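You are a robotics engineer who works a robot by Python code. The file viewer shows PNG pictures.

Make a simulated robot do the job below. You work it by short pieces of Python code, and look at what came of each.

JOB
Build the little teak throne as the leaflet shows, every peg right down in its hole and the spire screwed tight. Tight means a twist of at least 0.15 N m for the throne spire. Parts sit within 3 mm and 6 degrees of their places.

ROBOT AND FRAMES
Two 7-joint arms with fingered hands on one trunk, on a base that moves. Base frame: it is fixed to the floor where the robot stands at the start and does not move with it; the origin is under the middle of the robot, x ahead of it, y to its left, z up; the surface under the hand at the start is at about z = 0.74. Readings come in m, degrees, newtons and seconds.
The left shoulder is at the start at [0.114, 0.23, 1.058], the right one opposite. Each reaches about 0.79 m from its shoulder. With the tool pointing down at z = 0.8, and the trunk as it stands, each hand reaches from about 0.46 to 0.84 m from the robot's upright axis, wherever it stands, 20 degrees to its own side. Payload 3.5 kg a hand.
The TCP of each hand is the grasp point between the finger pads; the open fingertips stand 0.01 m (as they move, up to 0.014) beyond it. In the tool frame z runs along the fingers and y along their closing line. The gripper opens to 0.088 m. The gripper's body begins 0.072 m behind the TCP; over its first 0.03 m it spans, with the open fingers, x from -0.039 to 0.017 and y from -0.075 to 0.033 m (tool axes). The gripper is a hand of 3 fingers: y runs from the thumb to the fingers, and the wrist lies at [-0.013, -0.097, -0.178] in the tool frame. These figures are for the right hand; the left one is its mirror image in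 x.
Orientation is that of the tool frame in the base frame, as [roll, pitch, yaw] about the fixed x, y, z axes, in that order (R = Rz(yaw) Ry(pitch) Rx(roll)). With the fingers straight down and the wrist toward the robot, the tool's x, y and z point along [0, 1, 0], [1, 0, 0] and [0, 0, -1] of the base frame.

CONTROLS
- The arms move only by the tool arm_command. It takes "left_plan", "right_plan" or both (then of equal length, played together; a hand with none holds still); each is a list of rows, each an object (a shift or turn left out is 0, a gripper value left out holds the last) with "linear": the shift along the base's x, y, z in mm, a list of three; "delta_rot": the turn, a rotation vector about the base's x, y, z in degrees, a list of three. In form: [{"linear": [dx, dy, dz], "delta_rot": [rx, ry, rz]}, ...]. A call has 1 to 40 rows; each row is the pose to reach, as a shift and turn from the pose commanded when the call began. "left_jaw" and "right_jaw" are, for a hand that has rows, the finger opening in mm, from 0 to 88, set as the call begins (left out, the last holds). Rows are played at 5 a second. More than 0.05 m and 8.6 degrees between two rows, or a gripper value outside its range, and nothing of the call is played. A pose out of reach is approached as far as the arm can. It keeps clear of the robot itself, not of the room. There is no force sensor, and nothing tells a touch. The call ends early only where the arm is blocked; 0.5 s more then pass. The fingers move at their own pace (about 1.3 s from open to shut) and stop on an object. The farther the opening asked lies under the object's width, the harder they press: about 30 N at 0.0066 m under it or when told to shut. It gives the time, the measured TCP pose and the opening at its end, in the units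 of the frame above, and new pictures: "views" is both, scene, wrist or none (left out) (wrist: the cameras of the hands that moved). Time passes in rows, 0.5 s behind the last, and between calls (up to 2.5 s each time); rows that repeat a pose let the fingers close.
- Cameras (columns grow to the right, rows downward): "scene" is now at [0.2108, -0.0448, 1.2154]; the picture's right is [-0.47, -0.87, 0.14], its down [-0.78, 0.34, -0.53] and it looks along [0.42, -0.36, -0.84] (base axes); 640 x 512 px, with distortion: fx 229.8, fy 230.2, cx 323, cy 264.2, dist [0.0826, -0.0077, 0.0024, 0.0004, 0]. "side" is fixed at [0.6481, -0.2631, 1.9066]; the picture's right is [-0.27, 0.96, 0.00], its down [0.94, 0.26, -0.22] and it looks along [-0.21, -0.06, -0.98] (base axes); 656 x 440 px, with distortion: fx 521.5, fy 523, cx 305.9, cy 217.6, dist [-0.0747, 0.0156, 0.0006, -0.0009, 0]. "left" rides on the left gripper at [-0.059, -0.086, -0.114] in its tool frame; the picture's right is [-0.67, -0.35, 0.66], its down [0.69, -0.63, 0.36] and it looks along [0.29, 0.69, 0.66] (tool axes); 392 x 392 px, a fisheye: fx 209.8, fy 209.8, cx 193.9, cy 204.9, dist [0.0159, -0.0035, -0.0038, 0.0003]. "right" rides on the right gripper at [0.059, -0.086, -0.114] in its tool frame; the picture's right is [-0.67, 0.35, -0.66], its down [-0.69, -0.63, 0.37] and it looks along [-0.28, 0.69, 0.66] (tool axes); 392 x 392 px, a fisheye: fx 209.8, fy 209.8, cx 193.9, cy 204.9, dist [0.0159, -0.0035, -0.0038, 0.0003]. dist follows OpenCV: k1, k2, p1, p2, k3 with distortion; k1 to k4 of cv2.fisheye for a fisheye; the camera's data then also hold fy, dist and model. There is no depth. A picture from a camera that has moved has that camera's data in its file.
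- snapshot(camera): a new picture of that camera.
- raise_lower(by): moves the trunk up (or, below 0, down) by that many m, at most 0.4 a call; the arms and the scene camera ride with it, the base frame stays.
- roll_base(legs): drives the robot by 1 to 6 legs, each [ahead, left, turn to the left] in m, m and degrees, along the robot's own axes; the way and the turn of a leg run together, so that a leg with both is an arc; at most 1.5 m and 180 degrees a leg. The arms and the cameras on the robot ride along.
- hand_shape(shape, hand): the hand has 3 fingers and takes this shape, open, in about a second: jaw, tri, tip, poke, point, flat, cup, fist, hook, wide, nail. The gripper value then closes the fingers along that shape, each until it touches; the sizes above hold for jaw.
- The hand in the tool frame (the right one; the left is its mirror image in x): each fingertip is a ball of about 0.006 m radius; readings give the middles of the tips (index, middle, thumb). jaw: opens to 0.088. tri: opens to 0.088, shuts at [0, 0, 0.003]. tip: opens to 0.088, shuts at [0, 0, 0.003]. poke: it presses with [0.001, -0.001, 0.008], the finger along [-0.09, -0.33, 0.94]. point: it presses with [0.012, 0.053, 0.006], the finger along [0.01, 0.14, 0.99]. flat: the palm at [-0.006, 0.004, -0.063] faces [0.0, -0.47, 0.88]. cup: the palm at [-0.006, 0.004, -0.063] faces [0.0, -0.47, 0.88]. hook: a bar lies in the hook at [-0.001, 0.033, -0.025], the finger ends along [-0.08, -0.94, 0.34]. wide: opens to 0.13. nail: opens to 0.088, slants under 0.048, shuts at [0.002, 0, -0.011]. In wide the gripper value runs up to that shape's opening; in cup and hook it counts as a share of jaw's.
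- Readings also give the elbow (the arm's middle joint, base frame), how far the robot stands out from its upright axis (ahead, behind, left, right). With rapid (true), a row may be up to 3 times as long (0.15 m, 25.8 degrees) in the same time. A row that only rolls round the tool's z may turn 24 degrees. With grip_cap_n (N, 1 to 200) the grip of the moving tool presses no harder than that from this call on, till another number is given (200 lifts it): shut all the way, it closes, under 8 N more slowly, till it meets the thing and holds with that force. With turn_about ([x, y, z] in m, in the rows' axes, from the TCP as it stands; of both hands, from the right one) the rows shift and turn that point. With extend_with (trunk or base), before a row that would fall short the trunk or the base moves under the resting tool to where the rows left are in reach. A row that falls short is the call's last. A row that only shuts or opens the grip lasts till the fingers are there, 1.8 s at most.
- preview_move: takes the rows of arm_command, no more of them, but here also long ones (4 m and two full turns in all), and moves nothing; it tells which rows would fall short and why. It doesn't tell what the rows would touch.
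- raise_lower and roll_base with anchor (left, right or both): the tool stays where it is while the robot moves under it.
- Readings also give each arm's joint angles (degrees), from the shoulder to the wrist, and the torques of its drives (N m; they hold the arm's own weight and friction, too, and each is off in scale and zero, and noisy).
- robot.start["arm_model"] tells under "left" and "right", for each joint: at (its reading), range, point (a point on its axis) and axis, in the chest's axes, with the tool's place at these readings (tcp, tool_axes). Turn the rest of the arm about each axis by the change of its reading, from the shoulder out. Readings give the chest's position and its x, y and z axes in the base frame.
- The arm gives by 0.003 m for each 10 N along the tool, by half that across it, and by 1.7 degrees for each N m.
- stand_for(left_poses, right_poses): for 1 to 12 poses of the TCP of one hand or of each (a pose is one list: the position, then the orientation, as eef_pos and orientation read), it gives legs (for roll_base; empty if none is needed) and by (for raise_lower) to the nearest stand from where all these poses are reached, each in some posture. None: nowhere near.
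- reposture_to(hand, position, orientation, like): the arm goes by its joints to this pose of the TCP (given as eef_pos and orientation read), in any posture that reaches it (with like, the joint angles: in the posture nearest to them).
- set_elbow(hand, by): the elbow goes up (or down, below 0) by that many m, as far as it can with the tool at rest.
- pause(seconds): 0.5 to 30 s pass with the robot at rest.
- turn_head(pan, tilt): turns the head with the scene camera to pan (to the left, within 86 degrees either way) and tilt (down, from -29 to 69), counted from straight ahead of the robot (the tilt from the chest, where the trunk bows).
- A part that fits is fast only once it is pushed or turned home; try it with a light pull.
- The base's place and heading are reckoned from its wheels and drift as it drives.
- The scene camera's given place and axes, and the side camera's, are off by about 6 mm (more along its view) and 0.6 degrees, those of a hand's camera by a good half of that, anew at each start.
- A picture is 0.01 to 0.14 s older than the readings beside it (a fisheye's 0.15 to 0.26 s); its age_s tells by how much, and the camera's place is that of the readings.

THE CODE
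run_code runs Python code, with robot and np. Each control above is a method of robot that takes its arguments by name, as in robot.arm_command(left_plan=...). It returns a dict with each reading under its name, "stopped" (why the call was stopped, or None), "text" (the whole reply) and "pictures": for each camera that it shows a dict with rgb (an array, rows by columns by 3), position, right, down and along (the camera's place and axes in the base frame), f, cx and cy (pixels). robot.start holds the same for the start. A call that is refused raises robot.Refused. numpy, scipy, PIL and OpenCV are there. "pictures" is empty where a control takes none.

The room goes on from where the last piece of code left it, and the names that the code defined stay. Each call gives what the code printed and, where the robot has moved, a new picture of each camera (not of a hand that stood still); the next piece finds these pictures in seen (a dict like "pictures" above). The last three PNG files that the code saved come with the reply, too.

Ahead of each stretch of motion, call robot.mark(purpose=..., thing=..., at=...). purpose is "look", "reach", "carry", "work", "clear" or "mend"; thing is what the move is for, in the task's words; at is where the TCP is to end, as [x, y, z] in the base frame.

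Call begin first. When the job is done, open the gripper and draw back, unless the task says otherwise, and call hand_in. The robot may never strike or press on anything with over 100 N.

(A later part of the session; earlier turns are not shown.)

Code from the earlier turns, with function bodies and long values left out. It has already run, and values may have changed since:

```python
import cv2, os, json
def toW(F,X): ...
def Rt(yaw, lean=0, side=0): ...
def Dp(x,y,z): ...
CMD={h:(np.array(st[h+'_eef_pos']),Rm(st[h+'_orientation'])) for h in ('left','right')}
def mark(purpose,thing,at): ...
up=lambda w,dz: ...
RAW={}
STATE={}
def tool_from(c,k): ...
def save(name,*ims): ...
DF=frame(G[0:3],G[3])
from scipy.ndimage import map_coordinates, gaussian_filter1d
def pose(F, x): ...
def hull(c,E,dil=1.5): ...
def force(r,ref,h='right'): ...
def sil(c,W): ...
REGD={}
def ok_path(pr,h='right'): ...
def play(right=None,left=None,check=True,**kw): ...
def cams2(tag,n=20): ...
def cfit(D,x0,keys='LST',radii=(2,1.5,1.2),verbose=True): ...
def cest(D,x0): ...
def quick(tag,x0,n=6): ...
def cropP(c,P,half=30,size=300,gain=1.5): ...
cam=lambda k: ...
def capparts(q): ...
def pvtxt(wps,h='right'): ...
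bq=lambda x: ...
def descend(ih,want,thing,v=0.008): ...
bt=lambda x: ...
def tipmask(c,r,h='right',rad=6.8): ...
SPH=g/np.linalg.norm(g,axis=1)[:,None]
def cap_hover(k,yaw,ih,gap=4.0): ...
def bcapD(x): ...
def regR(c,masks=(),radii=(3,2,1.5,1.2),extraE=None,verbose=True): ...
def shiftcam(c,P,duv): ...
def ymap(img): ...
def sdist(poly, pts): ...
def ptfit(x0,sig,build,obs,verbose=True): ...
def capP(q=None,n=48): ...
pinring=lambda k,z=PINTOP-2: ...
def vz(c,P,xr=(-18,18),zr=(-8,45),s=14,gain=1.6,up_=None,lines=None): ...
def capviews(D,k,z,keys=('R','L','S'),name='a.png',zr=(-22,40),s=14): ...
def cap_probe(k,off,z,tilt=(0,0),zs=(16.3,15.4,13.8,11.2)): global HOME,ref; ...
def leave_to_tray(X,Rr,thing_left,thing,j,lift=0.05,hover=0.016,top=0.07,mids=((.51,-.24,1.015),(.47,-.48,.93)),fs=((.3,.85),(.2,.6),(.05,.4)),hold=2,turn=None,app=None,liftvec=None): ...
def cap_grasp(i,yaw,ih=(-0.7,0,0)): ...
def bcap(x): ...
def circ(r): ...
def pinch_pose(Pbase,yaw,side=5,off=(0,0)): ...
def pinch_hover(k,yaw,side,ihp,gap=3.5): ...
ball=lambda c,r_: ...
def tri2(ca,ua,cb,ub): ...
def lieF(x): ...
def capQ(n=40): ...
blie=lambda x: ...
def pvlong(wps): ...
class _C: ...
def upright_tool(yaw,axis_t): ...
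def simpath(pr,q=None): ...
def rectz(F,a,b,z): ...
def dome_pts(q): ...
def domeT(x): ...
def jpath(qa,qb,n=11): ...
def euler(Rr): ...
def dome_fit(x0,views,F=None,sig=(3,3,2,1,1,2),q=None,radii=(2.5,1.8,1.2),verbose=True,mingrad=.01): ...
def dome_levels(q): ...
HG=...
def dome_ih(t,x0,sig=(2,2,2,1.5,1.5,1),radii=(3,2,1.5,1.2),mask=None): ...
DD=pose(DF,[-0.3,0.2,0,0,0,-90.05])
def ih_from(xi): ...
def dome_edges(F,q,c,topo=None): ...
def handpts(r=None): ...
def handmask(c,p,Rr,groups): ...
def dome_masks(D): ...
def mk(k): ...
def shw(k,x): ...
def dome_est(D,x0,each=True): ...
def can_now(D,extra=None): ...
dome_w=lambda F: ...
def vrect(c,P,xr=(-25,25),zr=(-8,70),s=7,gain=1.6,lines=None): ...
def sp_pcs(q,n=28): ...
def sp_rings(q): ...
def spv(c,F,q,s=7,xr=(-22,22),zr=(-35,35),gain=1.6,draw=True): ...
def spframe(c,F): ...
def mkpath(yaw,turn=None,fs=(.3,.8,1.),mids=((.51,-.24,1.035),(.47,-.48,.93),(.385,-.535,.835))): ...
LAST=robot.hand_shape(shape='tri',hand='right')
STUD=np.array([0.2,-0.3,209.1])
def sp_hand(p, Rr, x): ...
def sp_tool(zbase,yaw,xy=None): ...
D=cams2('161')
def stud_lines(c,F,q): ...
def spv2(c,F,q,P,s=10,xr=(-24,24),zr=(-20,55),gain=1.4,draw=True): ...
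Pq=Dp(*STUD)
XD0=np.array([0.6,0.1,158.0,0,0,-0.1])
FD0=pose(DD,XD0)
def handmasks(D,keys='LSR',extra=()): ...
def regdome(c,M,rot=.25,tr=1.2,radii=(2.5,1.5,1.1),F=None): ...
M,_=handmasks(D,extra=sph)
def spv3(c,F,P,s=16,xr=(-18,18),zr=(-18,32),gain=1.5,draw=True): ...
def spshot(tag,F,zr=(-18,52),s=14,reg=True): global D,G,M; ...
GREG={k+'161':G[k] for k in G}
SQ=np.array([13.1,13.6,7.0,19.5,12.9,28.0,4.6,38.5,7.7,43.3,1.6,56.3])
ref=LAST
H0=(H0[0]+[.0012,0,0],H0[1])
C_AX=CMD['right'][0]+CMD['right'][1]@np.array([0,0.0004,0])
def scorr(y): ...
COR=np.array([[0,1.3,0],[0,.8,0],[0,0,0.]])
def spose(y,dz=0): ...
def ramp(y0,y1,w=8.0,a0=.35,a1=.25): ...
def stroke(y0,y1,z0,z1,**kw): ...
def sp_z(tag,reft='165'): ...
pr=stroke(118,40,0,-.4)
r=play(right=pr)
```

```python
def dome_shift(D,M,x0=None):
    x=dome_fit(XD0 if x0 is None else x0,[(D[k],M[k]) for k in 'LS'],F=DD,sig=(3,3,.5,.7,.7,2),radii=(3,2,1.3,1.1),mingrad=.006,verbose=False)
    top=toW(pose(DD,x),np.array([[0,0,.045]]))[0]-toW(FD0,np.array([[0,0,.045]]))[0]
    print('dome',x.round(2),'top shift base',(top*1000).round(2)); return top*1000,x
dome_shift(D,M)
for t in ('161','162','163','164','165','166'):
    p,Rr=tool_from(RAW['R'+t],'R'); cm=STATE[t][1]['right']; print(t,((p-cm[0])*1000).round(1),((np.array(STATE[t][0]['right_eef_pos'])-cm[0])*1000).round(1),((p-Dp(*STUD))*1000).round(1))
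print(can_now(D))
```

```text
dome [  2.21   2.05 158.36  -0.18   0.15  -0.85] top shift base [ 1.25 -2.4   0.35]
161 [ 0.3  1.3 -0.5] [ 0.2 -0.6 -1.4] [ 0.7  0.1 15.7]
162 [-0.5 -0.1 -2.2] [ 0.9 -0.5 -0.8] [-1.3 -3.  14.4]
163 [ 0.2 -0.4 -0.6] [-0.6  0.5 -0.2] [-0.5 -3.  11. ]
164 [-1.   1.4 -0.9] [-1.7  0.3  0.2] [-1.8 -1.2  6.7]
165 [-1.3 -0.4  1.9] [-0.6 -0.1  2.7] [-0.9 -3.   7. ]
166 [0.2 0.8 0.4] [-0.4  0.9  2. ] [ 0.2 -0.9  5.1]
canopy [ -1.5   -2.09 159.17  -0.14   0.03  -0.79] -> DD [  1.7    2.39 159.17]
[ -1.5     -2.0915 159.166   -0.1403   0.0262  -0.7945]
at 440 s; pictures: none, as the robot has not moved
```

```python
COR=np.array([[-.3,3.6,0],[-1.2,3.1,0],[0,0,0.]])
pr=stroke(40,-45,-.4,-.9); print(len(pr),ok_path(pr))
mark('work','spire',pr[-1][0]); r=play(right=pr); print(r['right_fingertips'],r['right_joint angles']); print([l for l in r['text'].split('\n') if 'allow' in l])
spshot('167',pose(DF,[STUD[0],STUD[1],201.5,0,0,0])); dome_shift(D,M)
```

```text
13 (True, 'every row is in reach')
t=443.5 right pos [ 0.4981 -0.0088  0.996 ] err [-0.   0.5  2.2] rot [-0.21 -0.07  0.  ] w 20.0 tq [10.26, 3.9, 3.42, -2.49, 0.19, 0.15, -0.04] stop None
[[0.0071, 0.0141, 0.0029], [-0.0069, 0.0176, 0.0032], [-0.001, -0.0158, 0.0016]] [150.0, 34.2, -105.1, 98.6, 140.2, -110.9, 164.7]
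["right joints allow a turn about the tool's z of: [20.0, -180.0]"]
L 14 [ 0.7  -0.28  0.69 -0.24 -0.09 -0.1 ] 0.07
S 9 [-0.65  0.27  0.33  0.01 -0.06  0.03] 0.08
L [ 1.48  0.87 -0.19 -0.08  0.01  0.16]
S [0. 0. 0. 0. 0. 0.]
R [ 0.31 -0.39 -0.37 -0.15 -0.28  0.26]
dome [  1.62  -2.   157.83   0.03   0.35  -0.3 ] top shift base [-2.47 -0.37 -0.18]
at 443 s; pictures: scene, right, side, b.png
```

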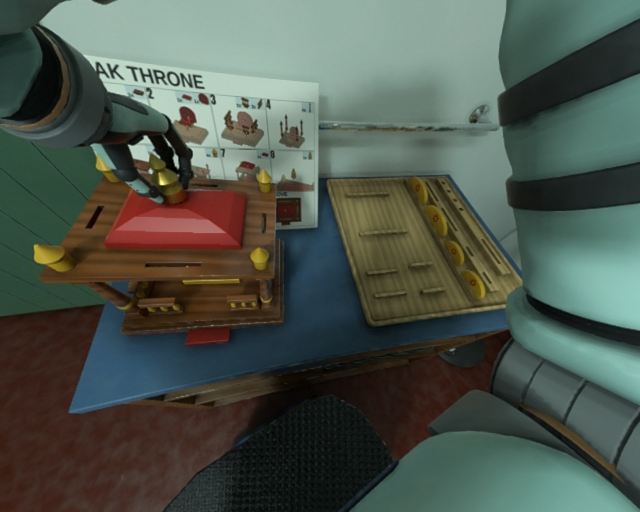

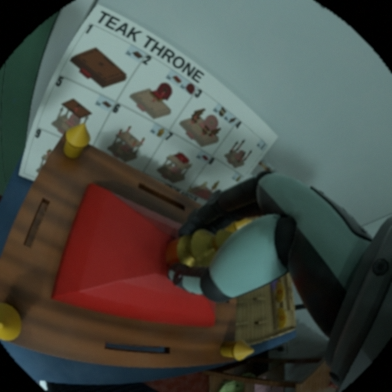

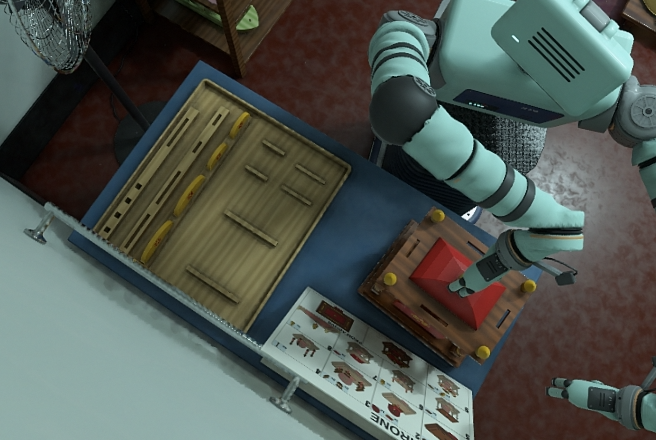

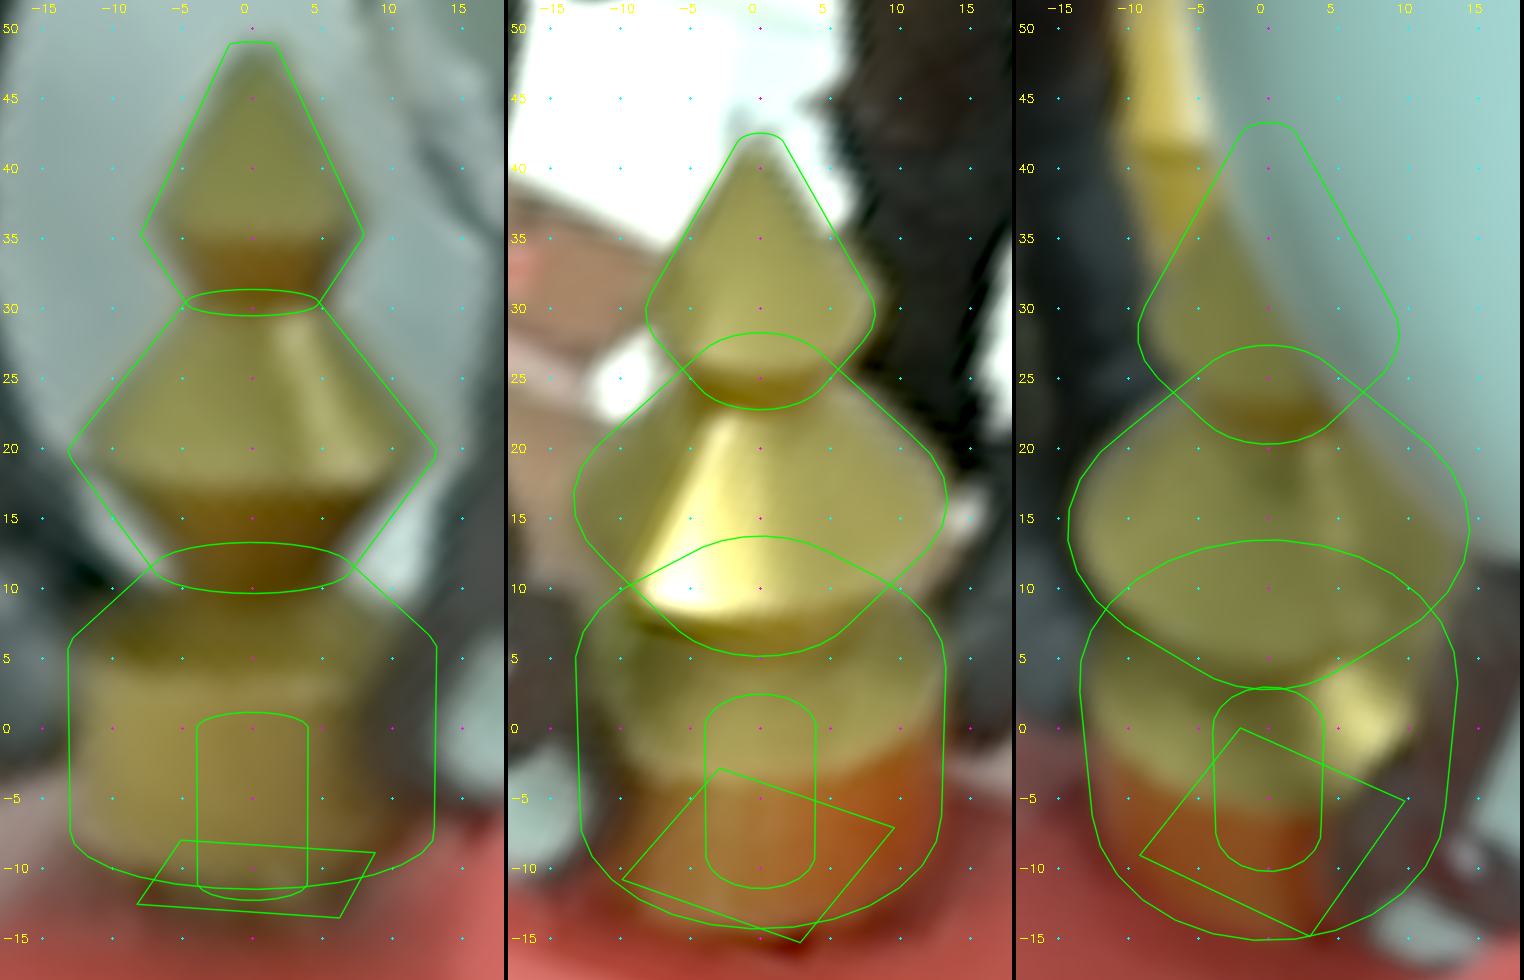

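```python
def handmasks(D,keys='LSR',extra=(),r=None):
    p,Rr=tool_from(D['R'].nom,'R'); T_=np.array((r or LAST)['right_fingertips'])*1000
    cap_=lambda pts:np.vstack([np.array(q[:3])+q[3]*SPH for q in pts])
    g=[cap_([(*T_[2],8.5),(0,T_[2][1]-5,-16,11.5)]),cap_([(0,T_[2][1]-5,-16,11.5),(0,-30,-42,13)]),cap_([(0,-30,-42,13),(0,-26,-60,19),(0,-22,-78,16)])]
    g+=[cap_([(*T_[i],7.5),(T_[i][0]*1.2,T_[i][1]+7,-16,9.5),(T_[i][0]*1.4,T_[i][1]+14,-36,11)]) for i in (0,1)]+[cap_([(x,T_[0][1]+14,-36,11),(x,27,-64,12)]) for x in (8,-12)]
    g+=[cap_([(8,25,-66,14),(-14,25,-66,14),(5,-35,-100,22),(-25,-35,-100,22)])]
    out={}
    for k in keys:
        out[k]=([HG]+handmask(D[k],p,Rr,g[:2]+g[3:5]) if k=='R' else handmask(D[k],p,Rr,g))+[hull(D[k],sil(D[k],[w_]),2) for w_ in extra]
    return out,(p,Rr,g)
def rereg(t):
    D_={k:REGD[k+t][1] for k in 'LSR'}; F=pose(DF,[STUD[0],STUD[1],202,0,0,0])
    M_,_=handmasks(D_,extra=[toW(F,np.vstack(sp_pcs(SQ))*[1.25,1.25,1]/1000-[0,0,.002])],r=STATE[t][0]); print(t,end=' ')
    top,x=dome_shift(D_,M_)
    for k in 'LS':
        # move the camera with the dome, then trim
        F1=pose(DD,x); dR=FD0[1]@F1[1].T; c=D_[k].copy(); c.p=FD0[0]+dR@(c.p-F1[0]); c.R=dR@c.R
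        GREG[k+t],_=regdome(c,M_[k],tr=.7,rot=.1,radii=(1.3,1.1))
    return top
def zprof(k,t,xr=(-5,1),zr=(-12,50)):
    c=GREG[k+t]; d=Pq-c.p; d[2]=0; d/=np.linalg.norm(d); rt_=np.cross(d,[0,0,1.]); out=[]
    for (r_,z_) in ((13.1,13.6),(12.9,28.0),(7.7,43.3)):
        zs=np.arange(-4,4,.1); pf=[]
        for a in np.radians(np.arange(-35,36,5)):
            X=Dp(STUD[0],STUD[1],202+z_)+(-d*np.cos(a)+rt_*np.sin(a))*r_/1000+np.outer(zs,[0,0,1e-3]); uv=c.proj(X)
            pf.append(np.stack([map_coordinates(np.sqrt(c.img[...,j]+2),[uv[:,1],uv[:,0]],order=3) for j in range(3)],-1))
        g=np.linalg.norm(gaussian_filter1d(np.array(pf),5,axis=1,order=1),axis=2); pk=zs[g[:,8:-8].argmax(1)+8]; out.append(round(202+float(np.median(pk)),2))
    return out
TOP={}
for t in ('164','165','166','167'):
    TOP[t]=rereg(t); print('   L',zprof('L',t),'S',zprof('S',t))
```

```text
164 dome [  0.91  -0.13 157.69  -0.04  -0.01   0.07] top shift base [-0.3  -0.2  -0.31]
   L [203.0, 202.1, 202.7] S [202.7, 202.6, 200.2]
165 dome [  0.73  -0.13 157.89  -0.26   0.     0.03] top shift base [-0.08 -0.11 -0.11]
   L [202.7, 202.1, 202.5] S [202.7, 202.4, 199.9]
166 dome [  2.19   2.07 158.31  -0.19   0.19  -0.84] top shift base [ 1.27 -2.42  0.31]
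   L [200.7, 201.6, 201.9] S [201.8, 201.7, 200.1]
167 dome [  1.48  -1.89 157.95  -0.41   0.23  -0.4 ] top shift base [-1.95 -0.32 -0.05]
   L [203.1, 201.8, 202.4] S [202.5, 202.5, 202.8]
at 443 s; pictures: none, as the robot has not moved
```

```python
COR=np.array([[1.7,3.9,0],[-1.2,3.1,0],[.1,.1,0.]])
def rewind(y0,y1,dz,w=13.,j=40):
    p0=CMD['right'][0]; tgt=spose(y1,dz); fs=ramp(y0,y1,w=w,a0=.3,a1=.2); ys=np.r_[y0,y0+(y1-y0)*fs]; st=np.abs(np.diff(ys)); pr=[]; p=p0
    pm=spose((y0+y1)/2,dz)[0]
    for i,y in enumerate(ys[1:]):
        if st[i]<8.4: p=pm if i<len(st)/2 else tgt[0]
        pr.append((p,Rt(y)))
    pr=[CMD['right']]+pr; mark('work','spire',tgt[0]); r=play(right=pr,rj=j); return r
r=rewind(-45,122,1.0); print(r['right_joint angles'],r['right_fingertips'])
ref_open=r
D=cams2('168'); TOP['168']=rereg('168'); print('   L',zprof('L','168'),'S',zprof('S','168'))
F=pose(DF,[STUD[0],STUD[1],202,0,0,0]); p,Rr=tool_from(RAW['R168'],'R')
save('b.png',spv3(GREG['L168'],F,Pq,s=10,xr=(-30,30),zr=(-18,52)),spv3(GREG['S168'],F,Pq,s=10,xr=(-30,30),zr=(-18,52)),spv(D['R'],sp_hand(p,Rr,[0,1.4,12.5,0,0]),SQ,s=10,xr=(-20,20),zr=(-35,35)))
```

```text
t=448.3 right pos [ 0.5001 -0.0134  0.9956] err [ 1.1  0.  -0.1] rot [0.42 0.27 0.2 ] w 39.4 tq [14.64, 3.86, 5.54, -0.05, 0.18, 0.38, 0.0] stop None
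[103.1, 42.9, -51.3, 83.3, 157.5, -110.0, -17.1] [[0.0069, 0.0262, 0.004], [-0.0074, 0.0257, 0.0042], [0.0002, -0.0266, 0.002]]
L 11 [-0.   -0.27  0.35 -0.29 -0.18 -0.04] 0.08
S 10 [-0.98  0.05  0.07  0.02 -0.09  0.04] 0.07
168 dome [  1.02  -0.16 157.96  -0.47  -0.16  -0.03] top shift base [-0.01 -0.32 -0.04]
   L [201.5, 201.4, 202.0] S [202.0, 202.0, 202.1]
at 448 s; pictures: scene, right, side, b.png
```

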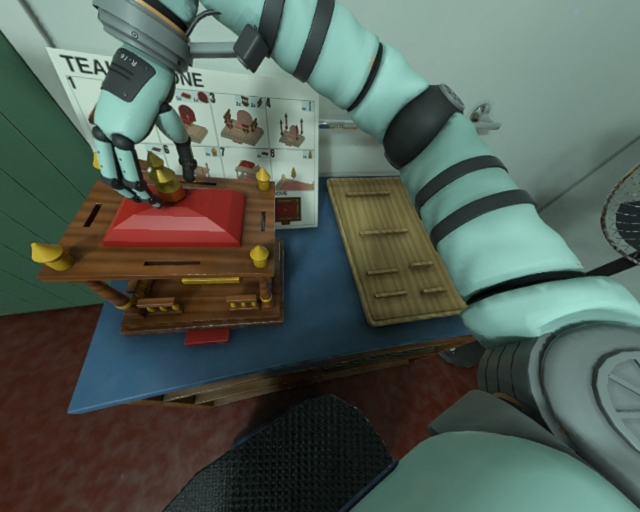

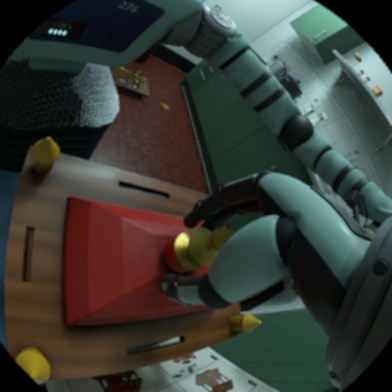

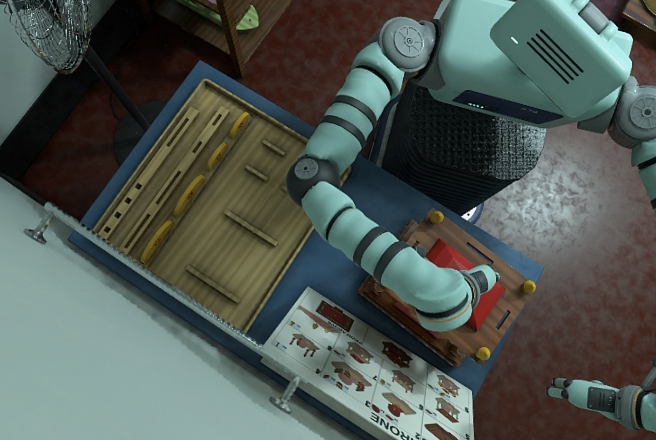

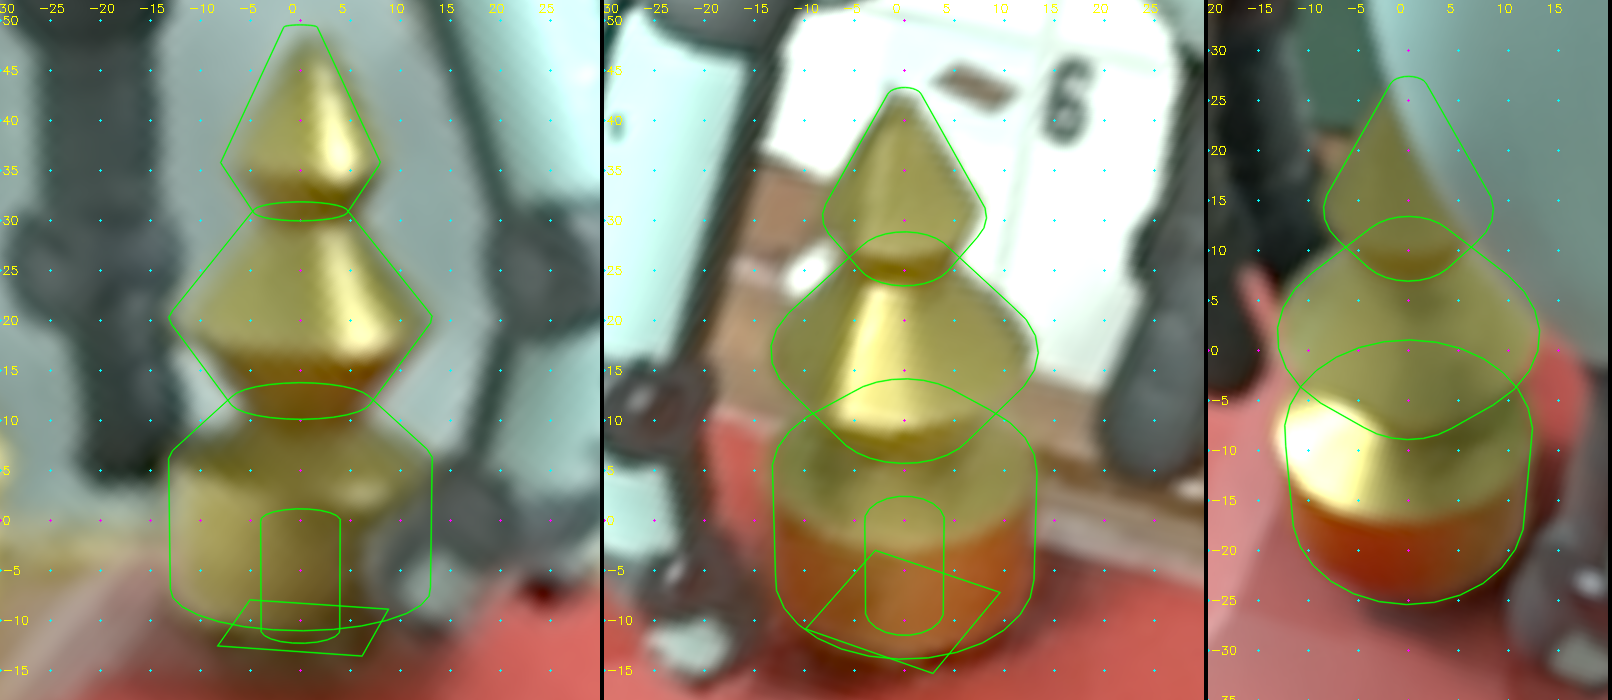

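```python
def screw(y0,y1,dz,cap=9,adv=.6,hold=2):
    pr=[CMD['right']]*hold+stroke(y0,y1,dz,dz-adv*(y0-y1)/174); mark('work','spire',pr[-1][0])
    r=play(right=pr,rj=0,grip_cap_n=cap); print('  tips',(np.array(r['right_fingertips'])*1000).round(1).tolist(),r['right_joint angles']); return r
def spcheck(t,img=True):
    global D
    D=cams2(t); TOP[t]=rereg(t); print('   L',zprof('L',t),'S',zprof('S',t))
    if img:
        F=pose(DF,[STUD[0],STUD[1],197.8,0,0,0]); p,Rr=tool_from(RAW['R'+t],'R')
        save('b.png',spv3(GREG['L'+t],F,Pq,s=10,xr=(-30,30),zr=(-22,48)),spv3(GREG['S'+t],F,Pq,s=10,xr=(-30,30),zr=(-22,48)),spv(D['R'],sp_hand(p,Rr,[0,1.4,12.5,0,0]),SQ,s=10,xr=(-20,20),zr=(-35,35)))
r=screw(122,-52,1.0); spcheck('169')
```

```text
t=455.0 right pos [ 0.4989 -0.0089  0.9946] err [-1.3  0.1 -0.5] rot [-0.08 -0.06 -0.1 ] w 18.8 tq [10.51, 4.4, 3.74, -3.03, -0.12, 0.04, -0.09] stop None
  tips [[7.5, 12.4, 4.2], [-6.7, 16.2, 2.6], [-0.3, -17.1, 2.7]] [150.6, 31.7, -107.6, 95.0, 145.0, -112.5, 169.2]
L 14 [ 0.71 -0.48  0.59 -0.21 -0.1  -0.09] 0.06
S 8 [ 0.09 -0.25  0.54  0.02  0.03  0.08] 0.04
169 dome [  1.17  -1.29 157.78  -0.47   0.14  -0.38] top shift base [-1.21 -0.23 -0.22]
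   L [202.3, 201.1, 201.9] S [201.8, 201.5, 202.1]
at 455 s; pictures: scene, right, side, b.png
```

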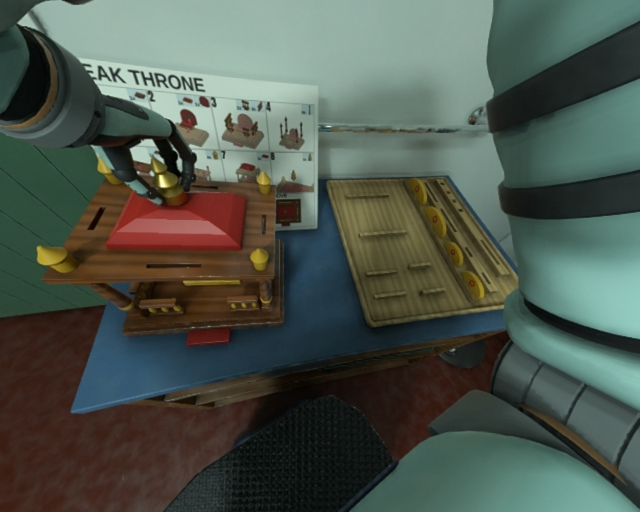

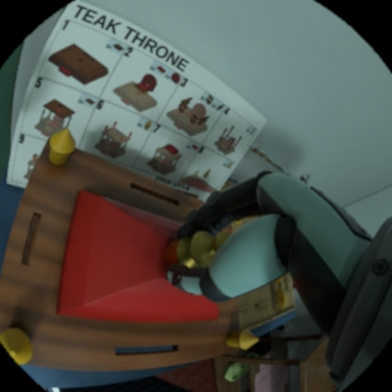

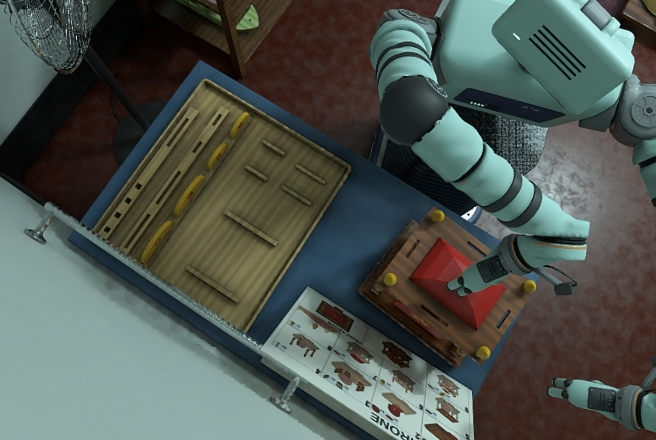

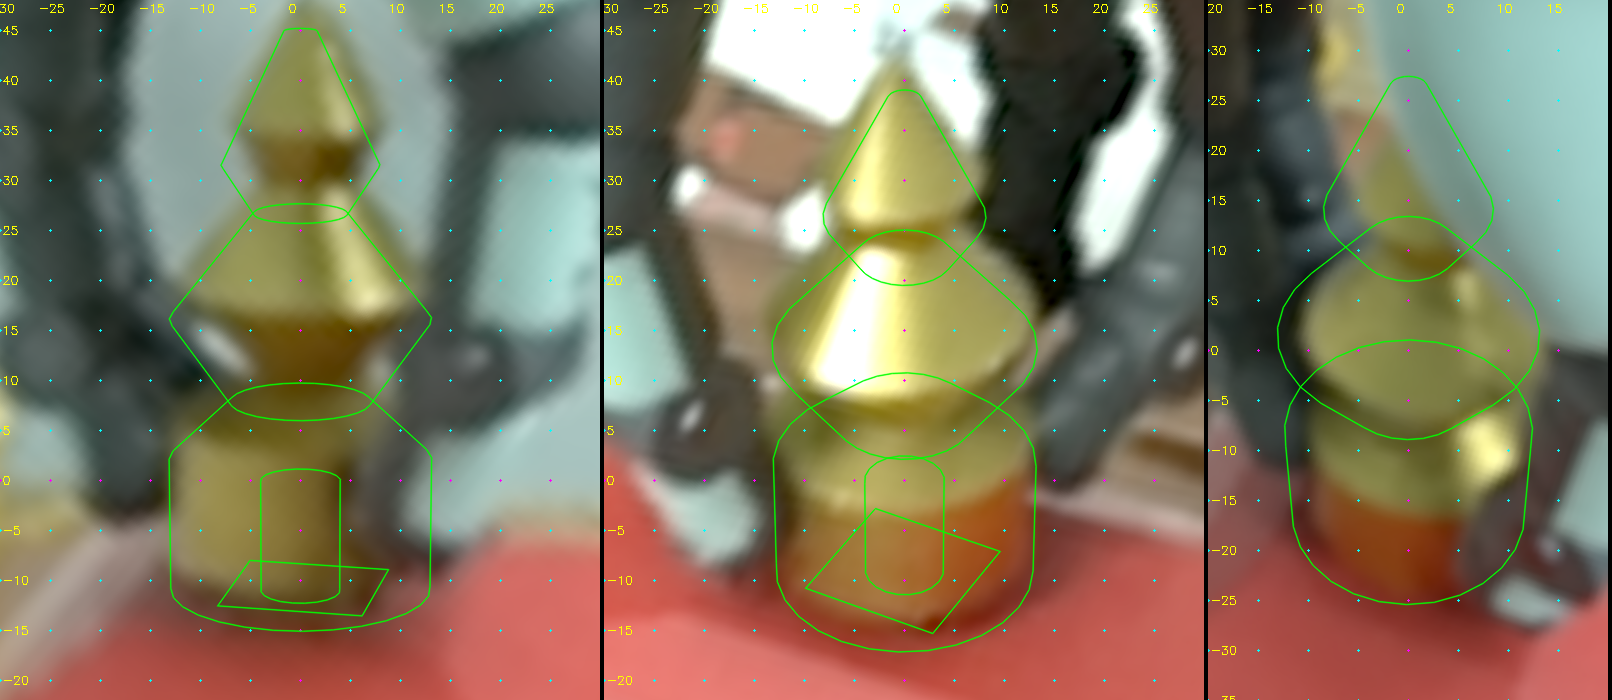

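```python
COR=np.array([[1.0,3.0,0],[-1.2,3.1,0],[.1,.1,0.]]); IHS=np.array([0.0007,0.0004,0])
def spose(y,dz=0):
    Rr=Rt(y); return (C_AX+scorr(y)+[0,0,dz/1000]-Rr@IHS,Rr)
ENDS=[LAST]
for t,dz in (('170',1.0),('171',0.6)):
    rewind(-52,122,dz); r=screw(122,-52,dz); ENDS.append(r); spcheck(t); print('F vs prev',force(r,ENDS[-2]))
    if r['stopped']: break
```

```text
t=459.9 right pos [ 0.5001 -0.0127  0.9958] err [0.5 0.4 0.1] rot [0.31 0.07 0.2 ] w 40.1 tq [15.1, 3.71, 5.58, -0.17, 0.22, 0.33, 0.0] stop None
t=466.4 right pos [ 0.497  -0.0098  0.9953] err [-1.9  0.5  0.2] rot [-0.18  0.24 -0.1 ] w 17.8 tq [12.66, 5.71, 4.16, -3.96, -0.61, -0.27, 0.01] stop None
  tips [[6.8, 15.1, 2.7], [-7.9, 14.1, 3.0], [0.1, -17.3, 2.6]] [151.5, 31.8, -108.1, 95.2, 145.6, -112.2, 168.7]
L 13 [ 0.19 -1.09  1.71 -0.09 -0.11 -0.07] 0.09
S 11 [-0.63  0.13  0.19  0.01 -0.04  0.03] 0.07
170 dome [ -1.07  -0.03 157.92  -0.02   0.08  -0.31] top shift base [ 0.52  1.53 -0.08]
   L [201.7, 200.6, 201.2] S [201.0, 201.2, 201.7]
F vs prev [ 0.19 -0.82  4.58  0.18 -0.1   0.05]
t=471.3 right pos [ 0.498  -0.012   0.9955] err [-1.6  1.1  0.2] rot [-0.14  0.03  0.2 ] w 38.9 tq [14.53, 4.6, 5.95, -0.02, 0.19, 0.35, -0.01] stop None
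t=477.9 right pos [ 0.5002 -0.0103  0.9948] err [1.3 0.  0.1] rot [ 0.16  0.12 -0.  ] w 18.6 tq [11.61, 5.02, 3.56, -3.61, -0.55, -0.07, 0.06] stop None
  tips [[6.7, 14.0, 3.9], [-8.1, 14.1, 3.1], [-0.6, -17.4, 2.3]] [151.4, 32.0, -108.2, 95.3, 144.9, -111.4, 168.1]
L 13 [ 0.23 -0.89  1.23 -0.13 -0.12 -0.06] 0.09
S 10 [-0.99  0.27 -0.1   0.01 -0.09  0.04] 0.09
171 dome [ -0.94   0.13 158.12  -0.22   0.21  -0.23] top shift base [0.72 1.19 0.12]
   L [201.1, 199.8, 200.4] S [200.6, 200.4, 201.1]
F vs prev [ 0.82  0.39 -3.08 -0.07 -0.05 -0.06]
at 478 s; pictures: scene, side, b.png
```

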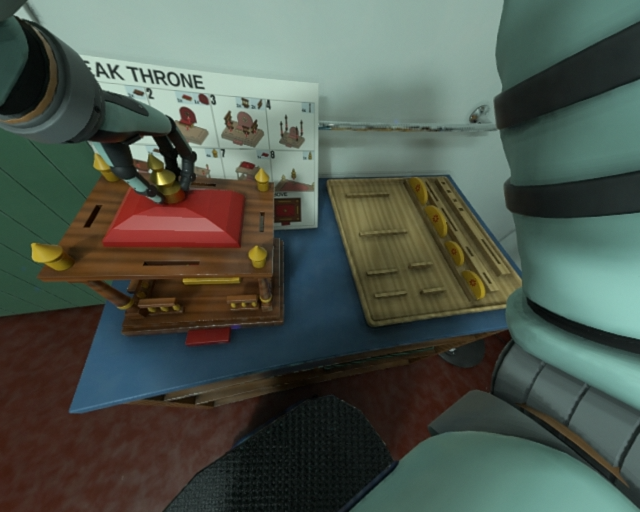

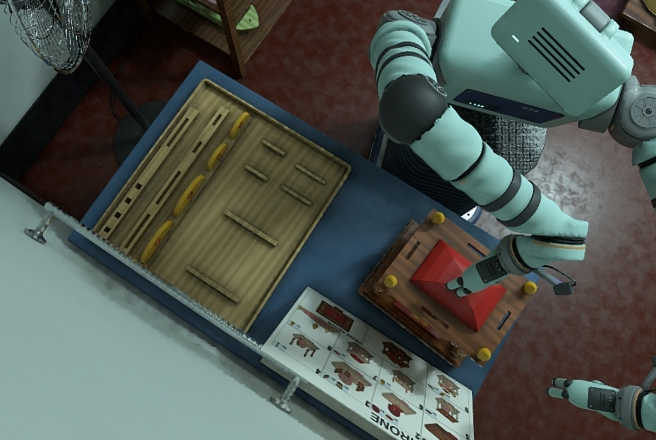

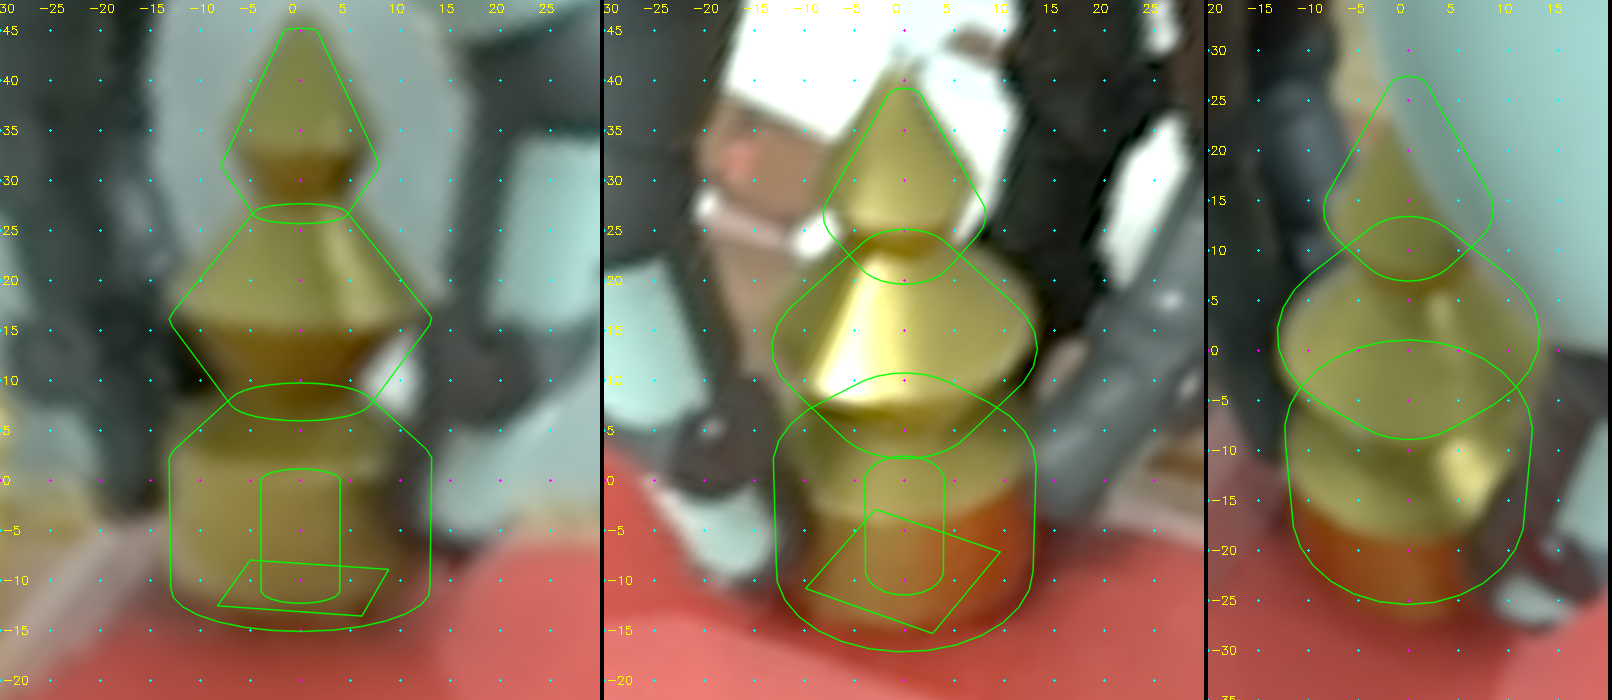

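```python
for t,dz in (('172',-1.2),('173',-1.8)):
    rewind(-52,122,dz); r=screw(122,-52,dz); ENDS.append(r); spcheck(t); print('F vs prev',force(r,ENDS[-2]))
    if r['stopped'] or np.linalg.norm(TOP[t])>3: break
```

```text
t=482.6 right pos [ 0.4994 -0.0111  0.9941] err [-0.2  2.   0.6] rot [ 0.37  0.35 -0.  ] w 39.7 tq [15.16, 4.07, 5.6, -0.13, 0.18, 0.39, -0.01] stop None
t=488.8 right pos [ 0.4995 -0.0101  0.9931] err [0.6 0.2 0.2] rot [-0.31  0.39 -0.1 ] w 20.3 tq [11.46, 4.59, 3.52, -3.57, -0.14, 0.04, 0.04] stop None
  tips [[6.5, 15.2, 2.9], [-6.7, 16.1, 2.5], [-0.5, -16.6, 3.6]] [151.1, 31.4, -108.3, 94.9, 145.3, -111.8, 168.4]
L 14 [ 0.33 -0.26  0.98 -0.21 -0.09 -0.1 ] 0.07
S 11 [-0.6   0.74  0.05 -0.04 -0.04  0.  ] 0.07
172 dome [  0.28  -0.25 158.05  -0.24   0.04  -0.29] top shift base [-0.03  0.33  0.05]
   L [200.4, 199.2, 199.9] S [199.6, 199.6, 200.2]
F vs prev [-0.53  0.63 -0.09 -0.12  0.25 -0.2 ]
t=493.7 right pos [ 0.4999 -0.0127  0.9917] err [ 0.3  0.4 -1.2] rot [0.31 0.07 0.1 ] w 38.3 tq [14.31, 3.99, 5.86, -0.04, 0.22, 0.33, -0.01] stop None
t=500.1 right pos [ 0.4983 -0.0097  0.9913] err [-0.6  0.6 -1. ] rot [ 0.1  0.2 -0. ] w 20.1 tq [12.48, 5.39, 3.72, -4.01, -0.33, -0.36, 0.02] stop None
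  tips [[6.4, 14.4, 2.8], [-7.2, 16.4, 2.9], [-1.7, -15.7, 1.4]] [151.3, 31.4, -109.1, 95.5, 144.6, -110.1, 167.8]
L 13 [ 0.34 -0.24  0.88 -0.21 -0.12 -0.09] 0.09
S 10 [-0.38  0.22  0.14  0.02 -0.03  0.03] 0.16
173 dome [  1.94  -0.38 157.84  -0.11   0.06  -0.53] top shift base [-0.91 -1.12 -0.16]
   L [200.0, 199.0, 199.6] S [199.3, 199.4, 199.7]
F vs prev [-0.29 -0.98  3.12 -0.03  0.03  0.  ]
at 500 s; pictures: scene, side, b.png
```

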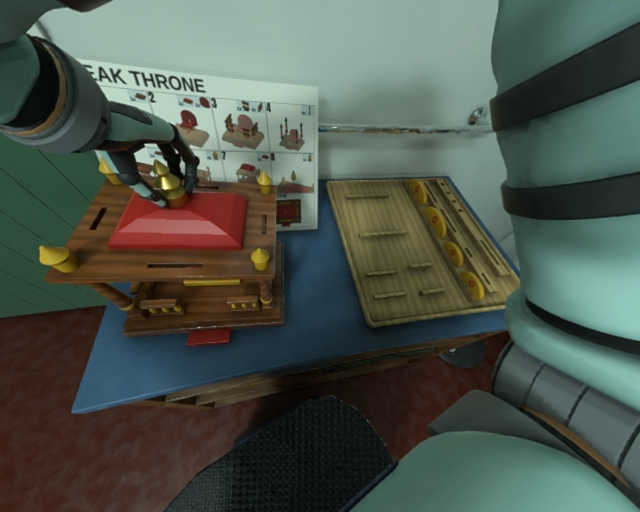

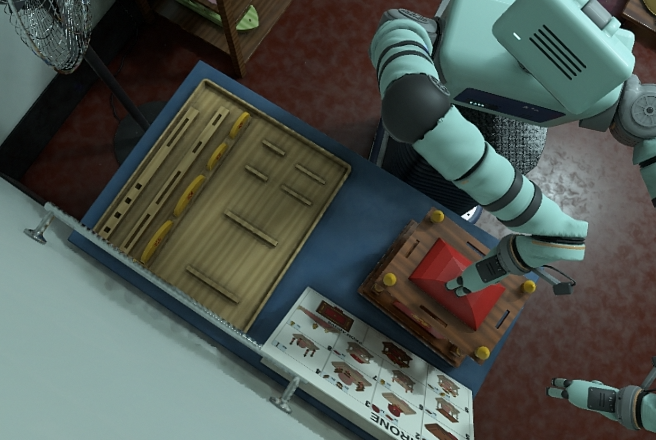

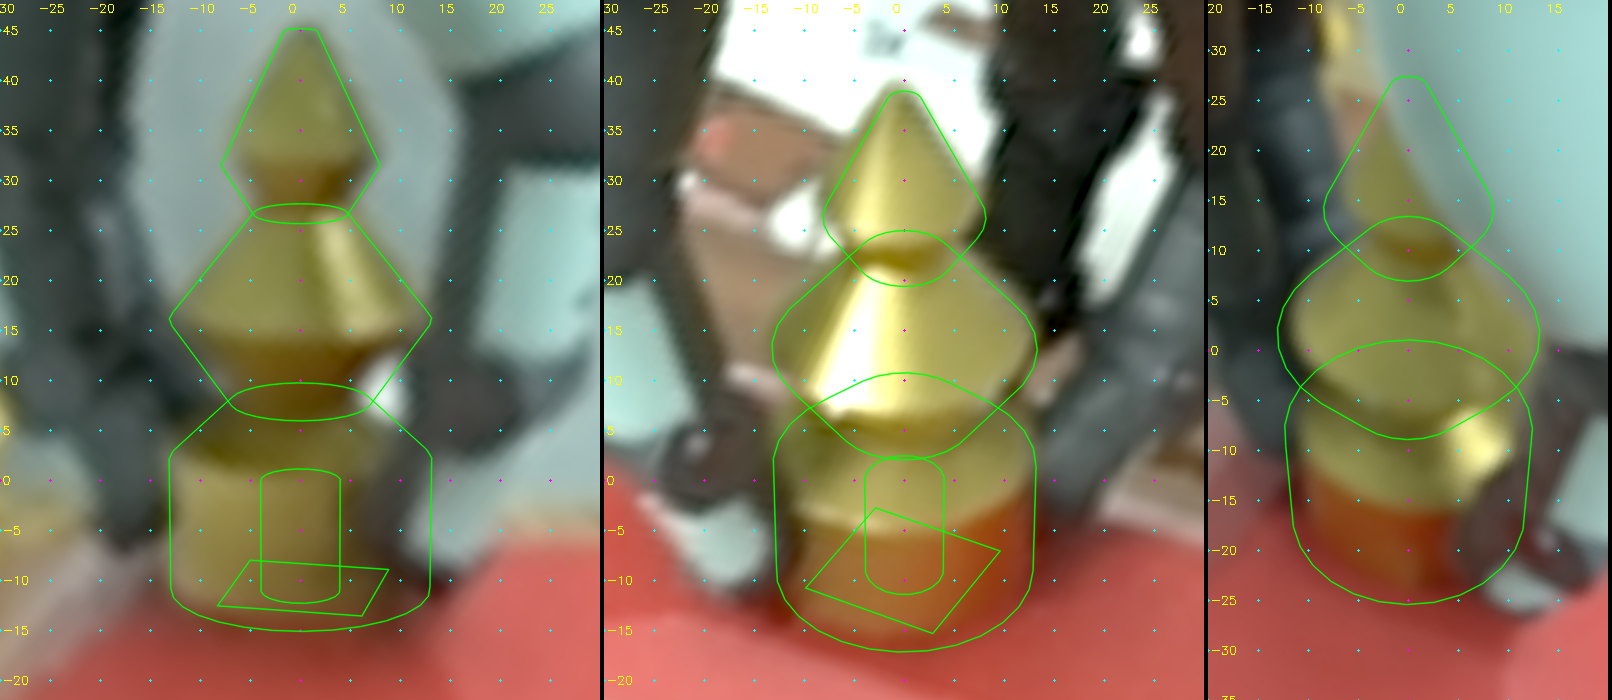

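```python
r0=rewind(-52,122,-2.0); spcheck('174')
F=pose(DF,[STUD[0],STUD[1],199,0,0,0])
save('a.png',spv3(GREG['L174'],F,Pq,s=20,xr=(-20,20),zr=(-22,12),draw=False,gain=2),spv3(GREG['S174'],F,Pq,s=20,xr=(-20,20),zr=(-22,12),draw=False,gain=2))
```

```text
t=504.9 right pos [ 0.4996 -0.0127  0.9925] err [-0.   0.4 -0.2] rot [0.17 0.11 0.1 ] w 39.3 tq [14.88, 4.06, 5.55, 0.38, 0.11, 0.45, 0.04] stop None
L 12 [-0.34 -0.17  0.08 -0.32 -0.22 -0.02] 0.07
S 8 [-0.33 -0.13  0.58  0.01  0.01  0.07] 0.16
174 dome [  0.88   0.   157.95  -0.57  -0.18  -0.09] top shift base [ 0.27 -0.27 -0.06]
   L [199.9, 198.8, 199.3] S [199.0, 199.1, 199.7]
at 505 s; pictures: scene, right, side, b.png, a.png
```

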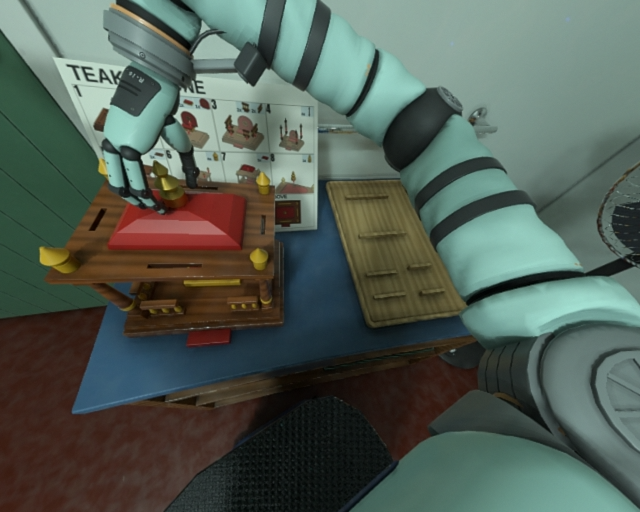

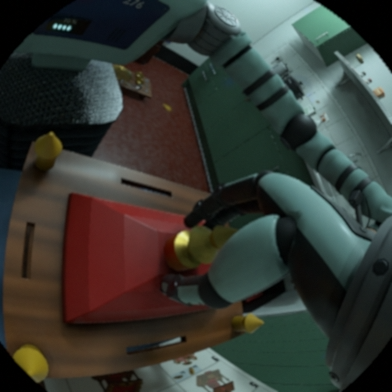

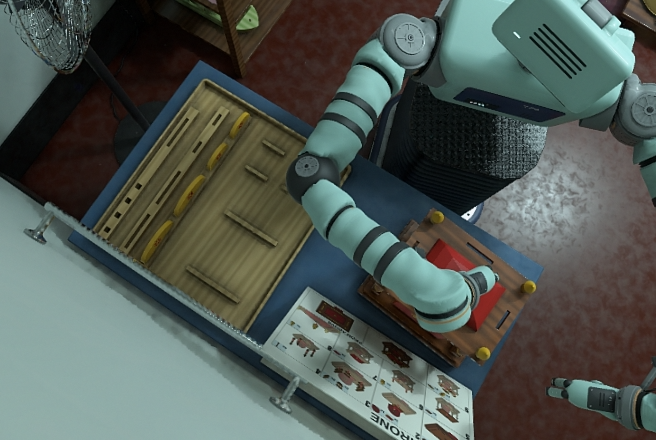

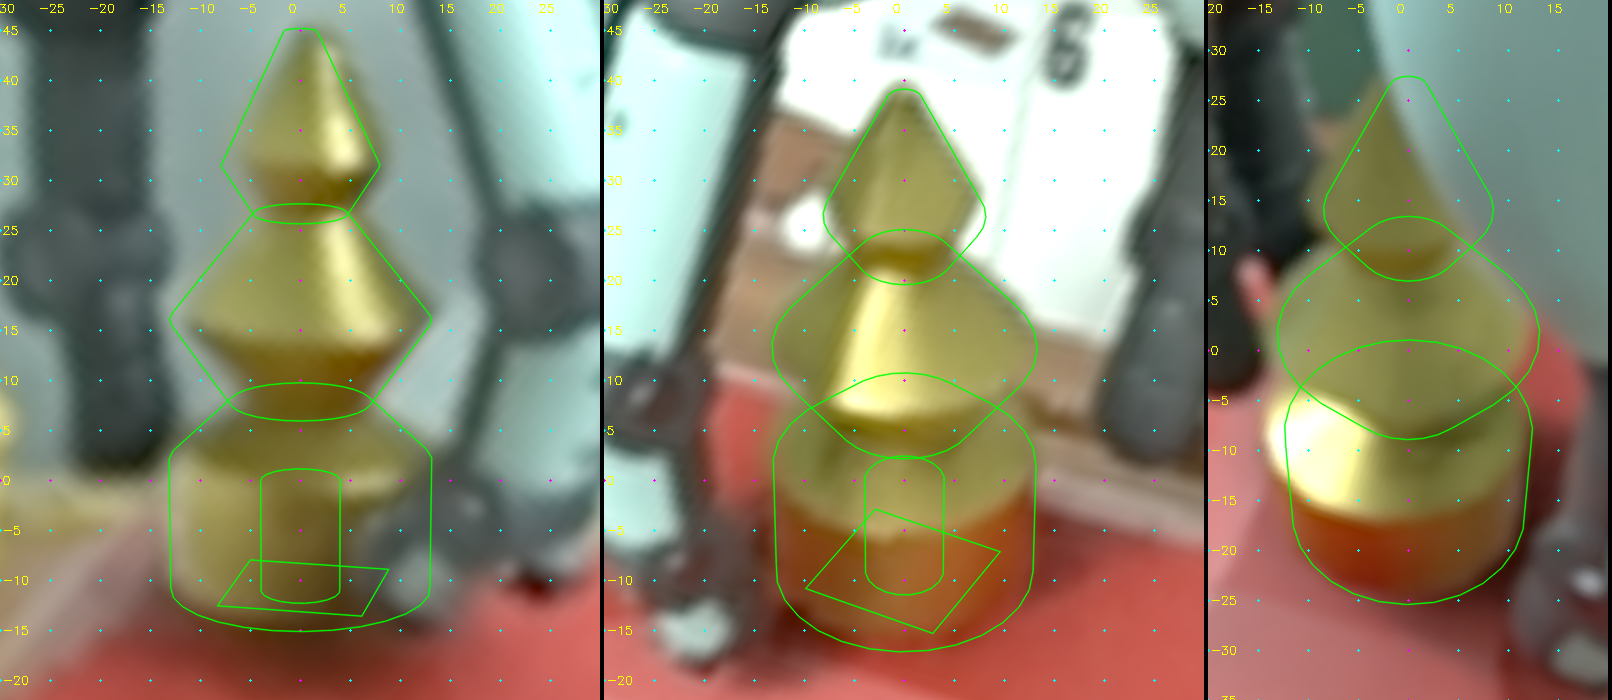

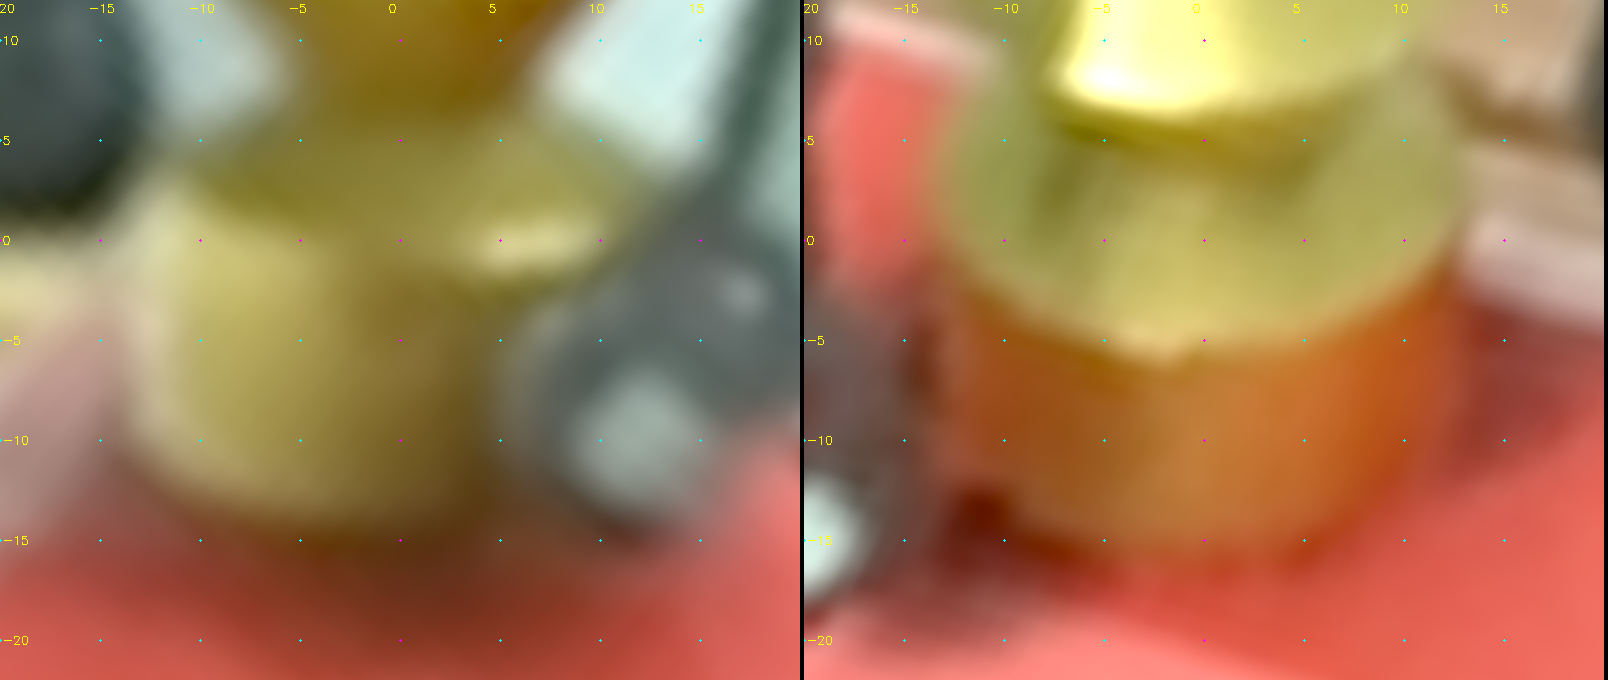

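```python
r1=screw(122,72,-2.0,cap=16,adv=.4); spcheck('175')
```

```text
t=508.5 right pos [ 0.4998 -0.012   0.9927] err [ 1.2 -0.1  0.1] rot [ 0.29 -0.09  0.2 ] w 17.3 tq [13.44, 4.47, 7.07, -1.26, -0.2, 0.57, 0.05] stop None
  tips [[8.1, 13.6, 3.8], [-7.9, 15.0, 3.3], [-0.3, -16.0, 1.8]] [104.7, 55.9, -58.8, 106.4, 122.4, -78.2, 26.3]
L 12 [ 0.18 -0.12  0.27 -0.3  -0.14 -0.06] 0.07
S 10 [ 0.06  0.38  0.26 -0.01  0.01  0.03] 0.1
175 dome [  1.11   1.08 157.98  -0.78   0.11  -0.45] top shift base [ 1.23 -1.18 -0.02]
   L [199.1, 198.9, 199.3] S [199.1, 199.1, 199.3]
at 508 s; pictures: scene, right, side, b.png
```

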